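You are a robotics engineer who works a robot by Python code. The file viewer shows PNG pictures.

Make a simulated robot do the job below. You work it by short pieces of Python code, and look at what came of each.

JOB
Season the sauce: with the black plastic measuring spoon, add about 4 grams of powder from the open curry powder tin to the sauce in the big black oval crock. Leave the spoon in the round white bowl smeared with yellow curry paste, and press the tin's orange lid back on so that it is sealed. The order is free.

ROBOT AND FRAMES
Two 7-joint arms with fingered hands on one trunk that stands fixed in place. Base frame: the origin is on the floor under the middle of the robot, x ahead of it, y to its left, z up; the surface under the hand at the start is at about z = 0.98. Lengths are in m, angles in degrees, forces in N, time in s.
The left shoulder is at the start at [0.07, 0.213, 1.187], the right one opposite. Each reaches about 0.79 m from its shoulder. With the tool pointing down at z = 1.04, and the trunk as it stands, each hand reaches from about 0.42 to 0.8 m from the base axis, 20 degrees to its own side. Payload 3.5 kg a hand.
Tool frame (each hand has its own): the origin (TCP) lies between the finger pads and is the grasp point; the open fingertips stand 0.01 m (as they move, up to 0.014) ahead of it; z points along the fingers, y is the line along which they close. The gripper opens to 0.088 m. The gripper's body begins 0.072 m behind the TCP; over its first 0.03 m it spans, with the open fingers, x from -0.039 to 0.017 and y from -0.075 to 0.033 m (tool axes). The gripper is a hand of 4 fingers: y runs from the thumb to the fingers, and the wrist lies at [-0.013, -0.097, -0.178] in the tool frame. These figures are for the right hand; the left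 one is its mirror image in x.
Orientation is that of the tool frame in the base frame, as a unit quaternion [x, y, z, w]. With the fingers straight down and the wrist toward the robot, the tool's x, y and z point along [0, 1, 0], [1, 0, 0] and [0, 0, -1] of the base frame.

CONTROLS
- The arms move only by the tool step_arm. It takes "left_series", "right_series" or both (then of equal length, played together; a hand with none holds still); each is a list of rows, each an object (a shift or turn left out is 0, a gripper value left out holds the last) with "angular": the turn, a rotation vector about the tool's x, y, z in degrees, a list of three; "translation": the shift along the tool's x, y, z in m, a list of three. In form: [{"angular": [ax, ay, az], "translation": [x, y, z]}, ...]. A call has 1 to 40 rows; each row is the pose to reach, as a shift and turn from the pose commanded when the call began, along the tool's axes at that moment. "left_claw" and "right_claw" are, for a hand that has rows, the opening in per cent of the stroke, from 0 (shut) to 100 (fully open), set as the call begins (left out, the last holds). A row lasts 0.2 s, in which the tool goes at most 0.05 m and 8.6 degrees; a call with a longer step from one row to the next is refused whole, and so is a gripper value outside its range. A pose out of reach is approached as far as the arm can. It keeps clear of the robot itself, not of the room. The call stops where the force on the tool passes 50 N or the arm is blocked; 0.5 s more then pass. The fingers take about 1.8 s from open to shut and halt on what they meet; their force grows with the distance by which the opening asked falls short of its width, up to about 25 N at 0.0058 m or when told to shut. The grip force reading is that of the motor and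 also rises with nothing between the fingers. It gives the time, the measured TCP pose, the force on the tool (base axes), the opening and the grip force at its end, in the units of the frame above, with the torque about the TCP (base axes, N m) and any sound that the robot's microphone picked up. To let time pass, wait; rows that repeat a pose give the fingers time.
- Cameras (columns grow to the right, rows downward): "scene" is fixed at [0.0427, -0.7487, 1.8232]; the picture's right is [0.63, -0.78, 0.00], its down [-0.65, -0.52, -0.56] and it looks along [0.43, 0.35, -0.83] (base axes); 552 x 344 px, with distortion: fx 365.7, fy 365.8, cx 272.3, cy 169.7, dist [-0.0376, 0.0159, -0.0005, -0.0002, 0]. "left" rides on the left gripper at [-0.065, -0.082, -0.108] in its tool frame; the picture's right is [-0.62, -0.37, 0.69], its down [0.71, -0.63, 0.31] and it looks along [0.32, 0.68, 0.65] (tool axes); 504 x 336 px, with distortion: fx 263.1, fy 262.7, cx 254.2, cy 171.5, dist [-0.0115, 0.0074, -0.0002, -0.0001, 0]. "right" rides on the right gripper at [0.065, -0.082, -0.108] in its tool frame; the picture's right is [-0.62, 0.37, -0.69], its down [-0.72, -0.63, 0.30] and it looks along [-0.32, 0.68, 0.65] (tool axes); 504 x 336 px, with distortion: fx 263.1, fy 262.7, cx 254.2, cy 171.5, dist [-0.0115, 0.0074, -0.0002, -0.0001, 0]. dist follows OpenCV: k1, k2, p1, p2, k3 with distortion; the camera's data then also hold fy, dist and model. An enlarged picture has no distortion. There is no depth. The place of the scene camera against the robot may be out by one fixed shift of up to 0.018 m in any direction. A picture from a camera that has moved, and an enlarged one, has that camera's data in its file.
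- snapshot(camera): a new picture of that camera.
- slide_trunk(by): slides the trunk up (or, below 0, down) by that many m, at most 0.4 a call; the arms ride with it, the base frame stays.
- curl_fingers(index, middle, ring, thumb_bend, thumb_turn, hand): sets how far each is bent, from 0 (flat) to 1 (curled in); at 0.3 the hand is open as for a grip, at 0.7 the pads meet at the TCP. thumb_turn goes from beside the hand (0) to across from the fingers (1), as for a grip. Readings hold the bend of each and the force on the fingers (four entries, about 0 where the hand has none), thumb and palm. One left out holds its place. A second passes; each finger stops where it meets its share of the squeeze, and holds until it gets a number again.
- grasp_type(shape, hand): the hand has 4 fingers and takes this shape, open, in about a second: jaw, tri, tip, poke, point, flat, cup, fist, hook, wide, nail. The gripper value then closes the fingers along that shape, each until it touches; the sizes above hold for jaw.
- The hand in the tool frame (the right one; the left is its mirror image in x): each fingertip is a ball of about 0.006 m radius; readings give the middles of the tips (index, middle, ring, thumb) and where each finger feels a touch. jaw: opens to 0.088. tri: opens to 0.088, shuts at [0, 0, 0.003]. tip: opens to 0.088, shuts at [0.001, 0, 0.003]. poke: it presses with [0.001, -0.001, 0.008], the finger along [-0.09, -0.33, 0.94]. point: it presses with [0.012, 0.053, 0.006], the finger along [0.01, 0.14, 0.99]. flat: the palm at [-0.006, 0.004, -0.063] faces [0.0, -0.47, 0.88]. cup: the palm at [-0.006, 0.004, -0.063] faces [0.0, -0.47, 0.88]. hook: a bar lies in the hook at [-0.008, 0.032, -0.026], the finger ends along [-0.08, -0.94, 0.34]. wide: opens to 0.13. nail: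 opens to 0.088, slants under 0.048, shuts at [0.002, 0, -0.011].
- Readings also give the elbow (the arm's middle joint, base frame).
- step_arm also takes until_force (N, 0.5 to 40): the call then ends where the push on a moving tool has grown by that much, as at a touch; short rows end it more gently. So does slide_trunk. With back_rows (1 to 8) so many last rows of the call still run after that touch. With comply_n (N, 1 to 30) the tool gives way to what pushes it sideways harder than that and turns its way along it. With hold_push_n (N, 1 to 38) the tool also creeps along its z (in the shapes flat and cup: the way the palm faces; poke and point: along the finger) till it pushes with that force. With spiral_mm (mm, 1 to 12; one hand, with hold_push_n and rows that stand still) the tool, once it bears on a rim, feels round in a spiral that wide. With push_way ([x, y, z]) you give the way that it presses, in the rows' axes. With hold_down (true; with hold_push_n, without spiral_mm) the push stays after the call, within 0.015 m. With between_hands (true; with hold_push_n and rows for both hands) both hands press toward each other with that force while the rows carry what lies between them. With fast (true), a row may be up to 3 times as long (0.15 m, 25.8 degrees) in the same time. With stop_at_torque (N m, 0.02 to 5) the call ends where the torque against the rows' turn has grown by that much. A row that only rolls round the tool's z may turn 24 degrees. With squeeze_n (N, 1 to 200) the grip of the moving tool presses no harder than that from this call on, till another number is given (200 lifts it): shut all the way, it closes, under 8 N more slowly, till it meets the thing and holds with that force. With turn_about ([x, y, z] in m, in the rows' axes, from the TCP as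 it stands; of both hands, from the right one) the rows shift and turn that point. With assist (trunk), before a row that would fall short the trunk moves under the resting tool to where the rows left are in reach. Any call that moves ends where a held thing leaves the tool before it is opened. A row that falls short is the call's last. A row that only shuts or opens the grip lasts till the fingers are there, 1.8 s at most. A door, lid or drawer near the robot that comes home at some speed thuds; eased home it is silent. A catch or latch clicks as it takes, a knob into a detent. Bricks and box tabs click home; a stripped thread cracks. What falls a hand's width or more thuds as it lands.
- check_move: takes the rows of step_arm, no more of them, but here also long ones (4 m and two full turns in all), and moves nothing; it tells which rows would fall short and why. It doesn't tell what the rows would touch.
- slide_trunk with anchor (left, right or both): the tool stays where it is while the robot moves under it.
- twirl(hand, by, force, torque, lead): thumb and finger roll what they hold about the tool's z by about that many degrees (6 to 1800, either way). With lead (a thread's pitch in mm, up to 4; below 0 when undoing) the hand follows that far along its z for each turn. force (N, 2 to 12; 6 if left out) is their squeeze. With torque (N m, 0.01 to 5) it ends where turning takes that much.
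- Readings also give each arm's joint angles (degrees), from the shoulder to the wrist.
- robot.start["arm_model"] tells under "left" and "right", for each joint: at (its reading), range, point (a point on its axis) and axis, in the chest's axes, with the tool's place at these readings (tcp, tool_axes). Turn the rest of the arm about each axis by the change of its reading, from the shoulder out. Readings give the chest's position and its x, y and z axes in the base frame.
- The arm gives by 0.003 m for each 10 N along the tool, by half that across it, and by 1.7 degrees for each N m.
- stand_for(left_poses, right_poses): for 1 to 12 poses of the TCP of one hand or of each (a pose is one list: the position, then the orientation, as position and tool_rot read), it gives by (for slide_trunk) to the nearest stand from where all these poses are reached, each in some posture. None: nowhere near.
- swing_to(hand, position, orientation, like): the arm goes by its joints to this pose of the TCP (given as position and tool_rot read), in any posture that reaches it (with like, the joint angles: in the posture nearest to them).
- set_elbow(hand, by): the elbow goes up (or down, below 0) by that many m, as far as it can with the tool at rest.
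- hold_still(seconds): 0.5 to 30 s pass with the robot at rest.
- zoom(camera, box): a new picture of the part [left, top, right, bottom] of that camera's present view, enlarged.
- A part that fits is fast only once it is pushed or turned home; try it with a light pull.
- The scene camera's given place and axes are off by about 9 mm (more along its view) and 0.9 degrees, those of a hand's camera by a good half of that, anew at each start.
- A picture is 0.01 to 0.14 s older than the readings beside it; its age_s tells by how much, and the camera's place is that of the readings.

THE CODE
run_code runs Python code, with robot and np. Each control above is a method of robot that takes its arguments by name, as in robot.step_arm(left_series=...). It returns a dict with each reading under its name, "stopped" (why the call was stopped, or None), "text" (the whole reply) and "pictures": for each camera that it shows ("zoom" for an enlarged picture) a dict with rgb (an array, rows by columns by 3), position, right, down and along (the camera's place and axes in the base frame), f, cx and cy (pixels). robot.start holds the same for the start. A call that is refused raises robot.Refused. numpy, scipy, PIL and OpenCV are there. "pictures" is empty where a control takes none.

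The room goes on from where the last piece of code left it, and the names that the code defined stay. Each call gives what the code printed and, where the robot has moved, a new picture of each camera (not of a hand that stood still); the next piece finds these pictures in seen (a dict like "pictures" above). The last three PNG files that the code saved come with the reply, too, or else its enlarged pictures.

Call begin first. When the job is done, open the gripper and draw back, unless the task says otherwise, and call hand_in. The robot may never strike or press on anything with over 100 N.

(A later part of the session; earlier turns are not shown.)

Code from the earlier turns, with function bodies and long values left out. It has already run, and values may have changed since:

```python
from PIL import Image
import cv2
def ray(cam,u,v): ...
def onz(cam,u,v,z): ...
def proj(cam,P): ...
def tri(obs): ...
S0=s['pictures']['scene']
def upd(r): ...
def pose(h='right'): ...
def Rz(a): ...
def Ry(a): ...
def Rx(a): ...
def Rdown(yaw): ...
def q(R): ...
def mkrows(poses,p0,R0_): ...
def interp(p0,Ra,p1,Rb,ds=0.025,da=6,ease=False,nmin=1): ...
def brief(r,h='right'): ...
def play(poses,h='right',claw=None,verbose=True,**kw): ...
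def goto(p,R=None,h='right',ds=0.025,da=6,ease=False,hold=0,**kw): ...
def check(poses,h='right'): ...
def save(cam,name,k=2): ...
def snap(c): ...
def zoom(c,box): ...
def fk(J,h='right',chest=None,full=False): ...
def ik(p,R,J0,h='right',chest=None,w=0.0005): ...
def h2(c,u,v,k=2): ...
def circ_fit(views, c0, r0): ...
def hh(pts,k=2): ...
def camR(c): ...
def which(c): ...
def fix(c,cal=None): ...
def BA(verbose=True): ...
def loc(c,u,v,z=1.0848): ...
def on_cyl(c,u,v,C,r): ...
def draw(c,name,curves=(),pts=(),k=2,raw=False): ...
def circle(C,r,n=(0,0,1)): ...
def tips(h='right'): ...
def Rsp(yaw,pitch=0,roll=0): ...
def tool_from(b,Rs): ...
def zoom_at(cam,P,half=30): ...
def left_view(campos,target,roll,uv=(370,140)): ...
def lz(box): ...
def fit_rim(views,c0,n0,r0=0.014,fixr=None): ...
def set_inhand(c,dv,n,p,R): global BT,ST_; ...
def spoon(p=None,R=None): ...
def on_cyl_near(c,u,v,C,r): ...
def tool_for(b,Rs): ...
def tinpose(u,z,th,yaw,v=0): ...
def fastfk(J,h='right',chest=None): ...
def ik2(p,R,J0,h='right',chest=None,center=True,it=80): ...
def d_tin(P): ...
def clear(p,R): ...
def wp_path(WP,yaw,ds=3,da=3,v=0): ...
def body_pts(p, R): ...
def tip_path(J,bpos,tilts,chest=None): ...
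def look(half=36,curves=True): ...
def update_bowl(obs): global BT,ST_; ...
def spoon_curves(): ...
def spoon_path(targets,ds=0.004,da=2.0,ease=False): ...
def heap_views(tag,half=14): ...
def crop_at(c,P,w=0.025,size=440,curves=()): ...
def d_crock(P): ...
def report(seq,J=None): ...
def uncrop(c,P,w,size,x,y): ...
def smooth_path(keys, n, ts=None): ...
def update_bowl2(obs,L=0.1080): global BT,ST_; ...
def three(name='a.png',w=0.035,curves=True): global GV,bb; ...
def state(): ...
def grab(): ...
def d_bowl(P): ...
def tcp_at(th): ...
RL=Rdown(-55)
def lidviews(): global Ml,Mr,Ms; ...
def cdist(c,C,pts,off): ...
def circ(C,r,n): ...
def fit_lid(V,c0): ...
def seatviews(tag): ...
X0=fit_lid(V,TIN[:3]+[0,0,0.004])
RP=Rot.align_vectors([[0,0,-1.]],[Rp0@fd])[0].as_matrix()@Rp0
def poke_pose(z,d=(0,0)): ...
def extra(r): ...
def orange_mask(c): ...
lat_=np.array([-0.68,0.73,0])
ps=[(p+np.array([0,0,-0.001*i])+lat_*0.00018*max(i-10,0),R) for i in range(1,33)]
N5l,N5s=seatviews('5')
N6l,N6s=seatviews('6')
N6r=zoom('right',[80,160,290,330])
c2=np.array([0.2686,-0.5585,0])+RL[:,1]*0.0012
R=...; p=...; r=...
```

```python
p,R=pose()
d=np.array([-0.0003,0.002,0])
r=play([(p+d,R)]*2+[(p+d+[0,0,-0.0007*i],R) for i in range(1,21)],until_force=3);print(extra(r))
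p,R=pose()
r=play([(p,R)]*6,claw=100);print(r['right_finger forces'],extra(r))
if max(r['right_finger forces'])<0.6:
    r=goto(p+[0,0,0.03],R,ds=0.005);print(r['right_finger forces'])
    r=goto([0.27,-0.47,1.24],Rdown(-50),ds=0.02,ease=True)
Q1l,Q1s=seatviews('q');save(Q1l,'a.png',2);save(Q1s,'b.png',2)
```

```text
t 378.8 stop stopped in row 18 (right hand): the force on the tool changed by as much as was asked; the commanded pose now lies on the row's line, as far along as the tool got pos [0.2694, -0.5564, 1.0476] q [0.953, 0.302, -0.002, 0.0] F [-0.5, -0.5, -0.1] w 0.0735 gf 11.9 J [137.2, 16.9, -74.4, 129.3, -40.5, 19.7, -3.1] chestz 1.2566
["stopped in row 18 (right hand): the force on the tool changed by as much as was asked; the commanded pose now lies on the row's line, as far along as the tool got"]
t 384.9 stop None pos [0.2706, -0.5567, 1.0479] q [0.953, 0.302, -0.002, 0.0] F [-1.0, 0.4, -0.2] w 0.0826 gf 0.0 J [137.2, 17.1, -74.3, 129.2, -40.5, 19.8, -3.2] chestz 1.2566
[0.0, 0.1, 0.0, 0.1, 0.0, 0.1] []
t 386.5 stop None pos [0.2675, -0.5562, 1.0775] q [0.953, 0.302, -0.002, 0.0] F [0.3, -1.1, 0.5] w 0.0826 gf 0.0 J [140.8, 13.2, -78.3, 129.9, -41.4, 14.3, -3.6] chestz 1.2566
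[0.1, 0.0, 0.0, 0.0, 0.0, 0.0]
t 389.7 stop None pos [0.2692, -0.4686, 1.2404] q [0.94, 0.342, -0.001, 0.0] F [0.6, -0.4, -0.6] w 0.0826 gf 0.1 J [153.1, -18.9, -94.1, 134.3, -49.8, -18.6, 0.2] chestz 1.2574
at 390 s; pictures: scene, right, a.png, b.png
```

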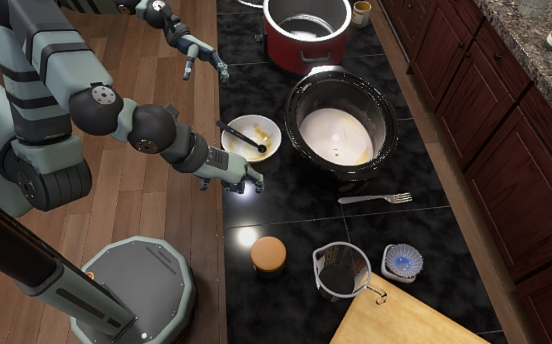

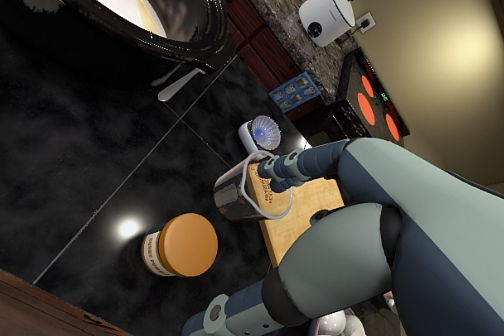

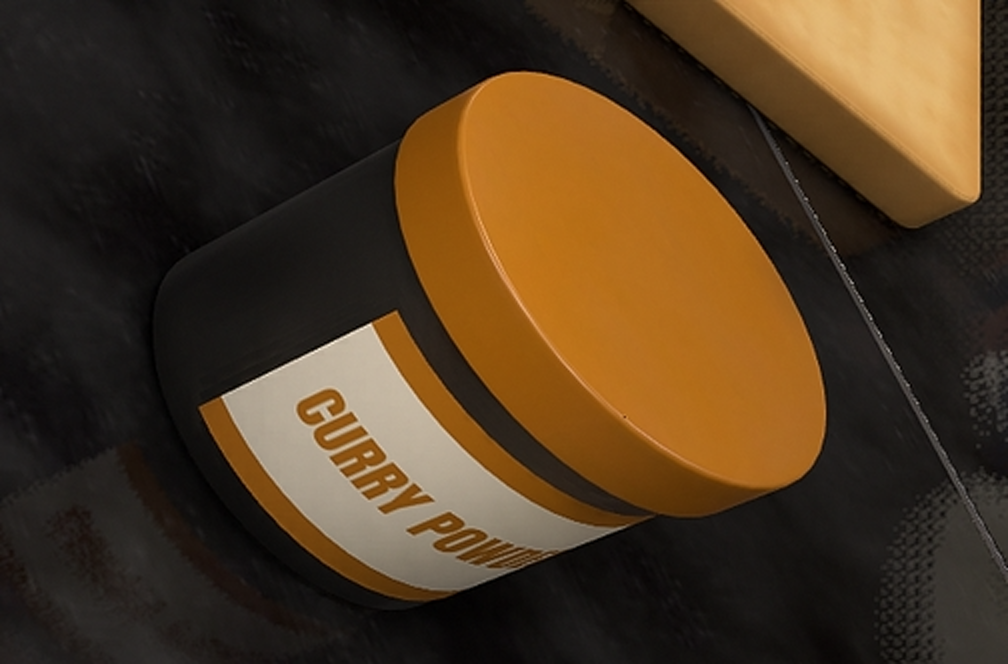

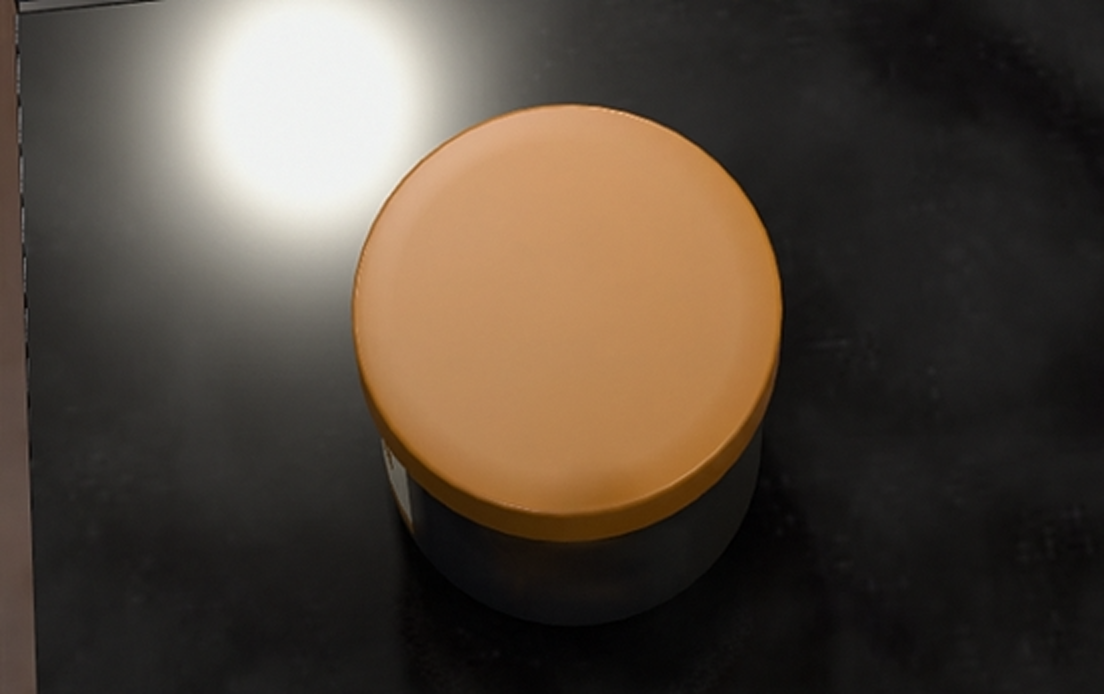

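```python
r=goto([0.47,0.0,1.30],Rdown(-30),h='left',ds=0.025)
r=goto([0.42,0.20,1.30],Rdown(0),h='left',ds=0.025)
r=upd(robot.grasp_type(shape='jaw',hand='right'))
r=goto([0.30,-0.42,1.33],Rdown(-30),ds=0.02,claw=100)
r=upd(robot.hold_still(seconds=2))
Sf=snap('scene')
Image.fromarray(cv2.resize(np.hstack([S0['rgb'][:,190:470],Sf['rgb'][:,190:470]]),None,fx=2.3,fy=2.3,interpolation=cv2.INTER_CUBIC)).save('a.png')
save(zoom('scene',[205,100,425,290]),'b.png',2)
save(zoom('right',[0,20,270,336]),'c.png',2)
```

```text
t 392.7 stop None pos [0.4705, 0.0004, 1.2996] q [0.865, 0.501, -0.003, 0.001] F [0.7, -0.2, 0.7] w 0.0877 gf 0.1 J [151.7, 16.9, 64.8, 97.9, 50.6, -26.8, -26.7] chestz 1.2577
t 395.1 stop None pos [0.4198, 0.1994, 1.2979] q [0.709, 0.705, 0.002, -0.003] F [0.0, -0.4, 0.5] w 0.0877 gf 0.0 J [165.6, 42.0, 60.1, 118.7, 74.5, -23.0, -18.0] chestz 1.2551
t 398.8 stop None pos [0.294, -0.4328, 1.3099] q [0.885, 0.466, 0.002, 0.0] F [0.8, -0.3, -0.7] w 0.087 gf 0.0 J [144.2, -18.0, -112.8, 122.0, -82.6, -26.6, 3.9] chestz 1.2555
at 401 s; pictures: scene, right, left, a.png, b.png, c.png
```

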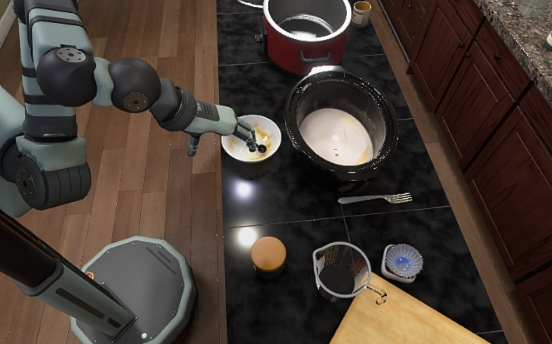

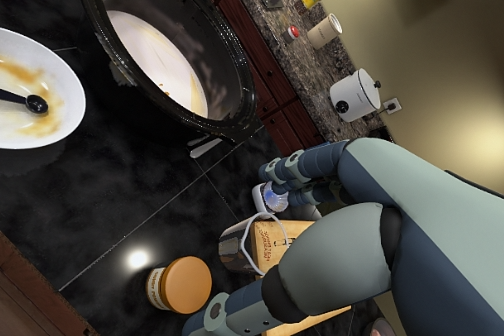

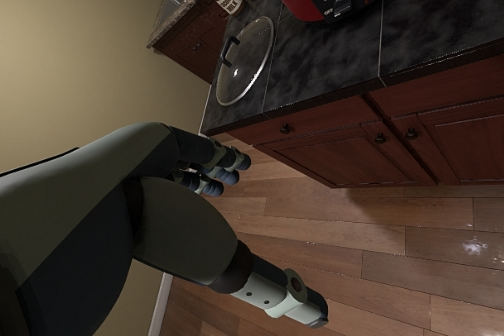

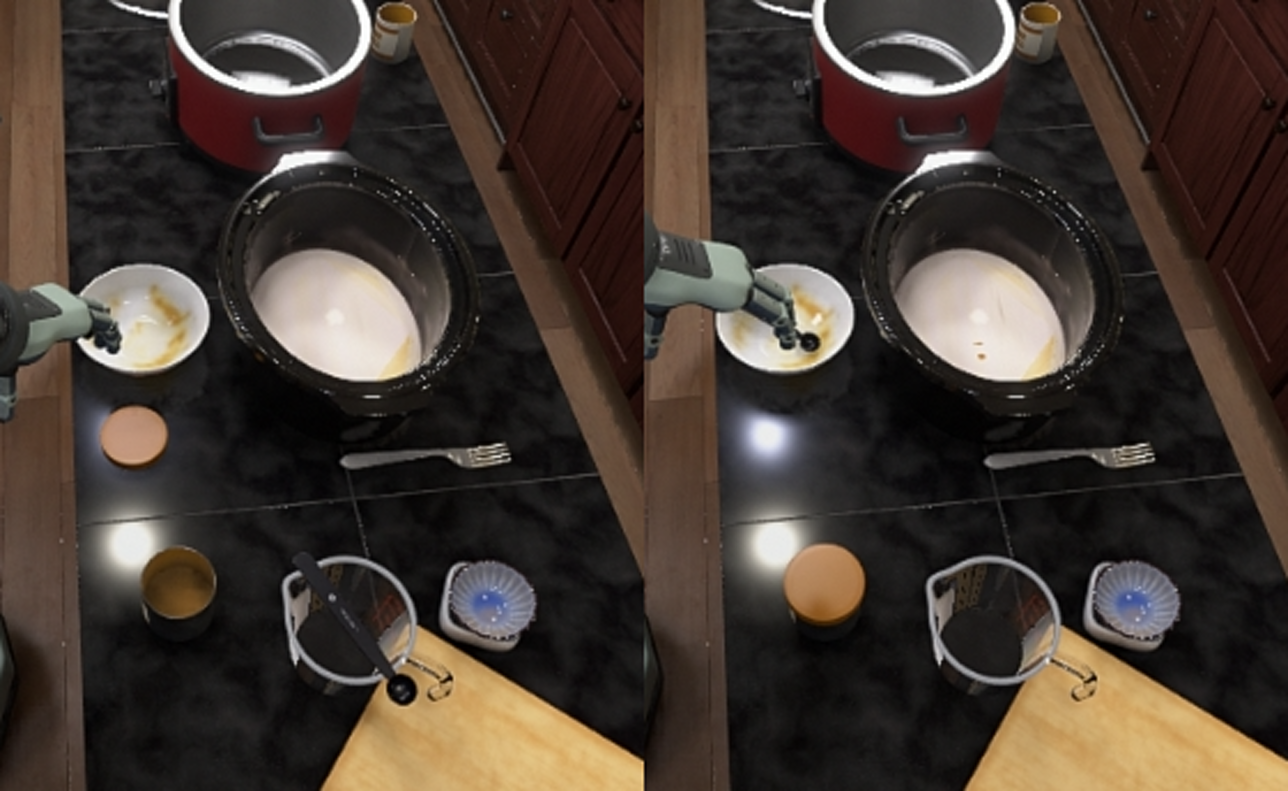

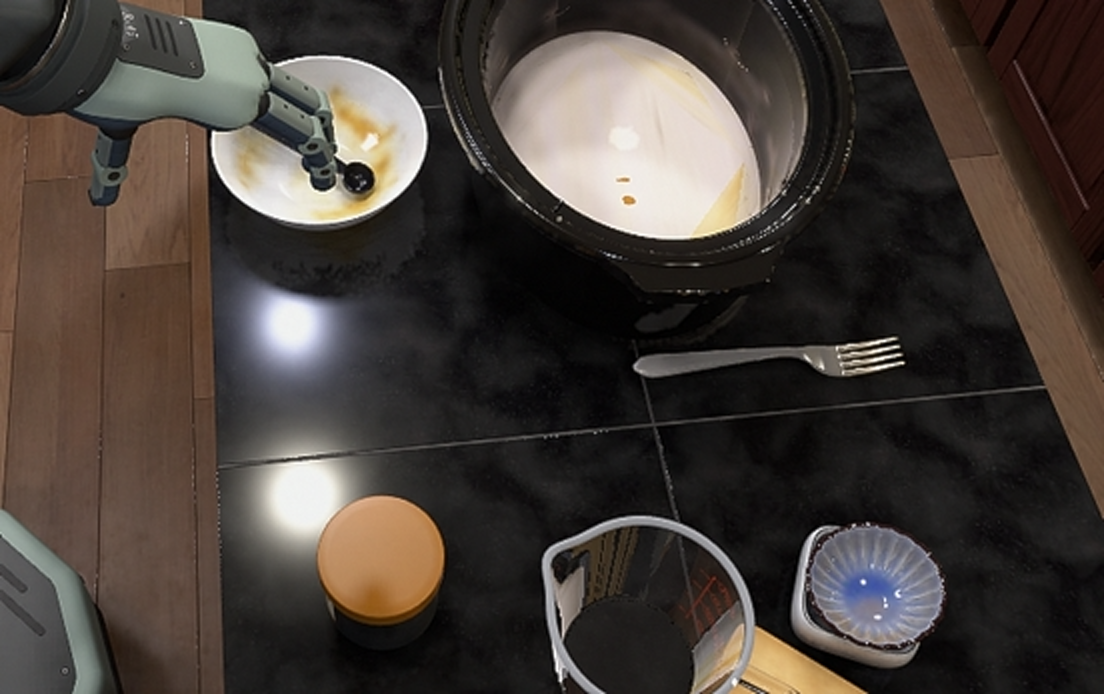

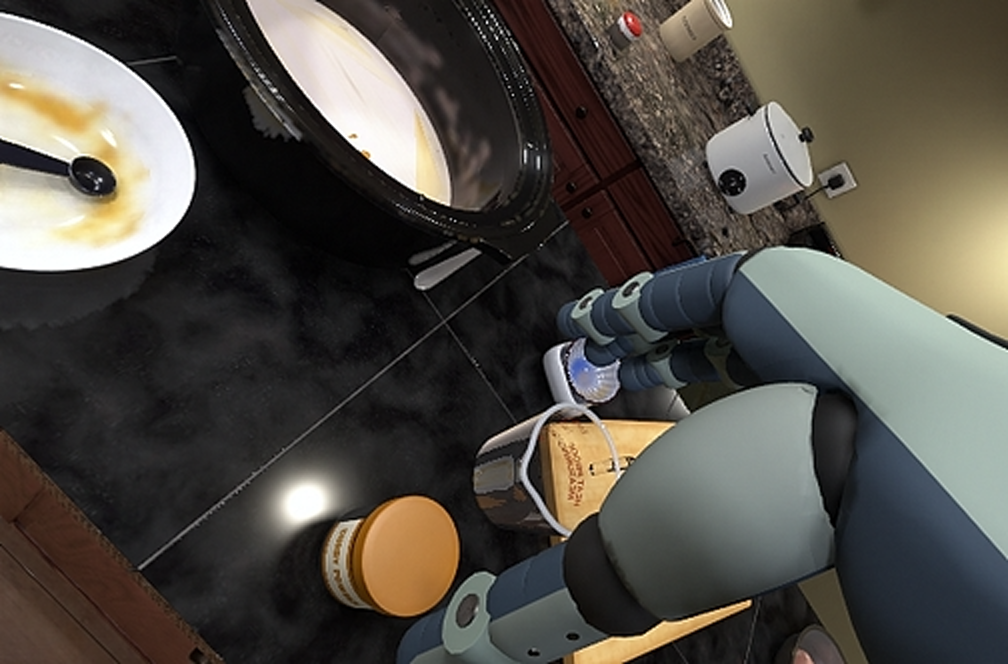

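Request:
hand_in()

```text
Handed in.
```

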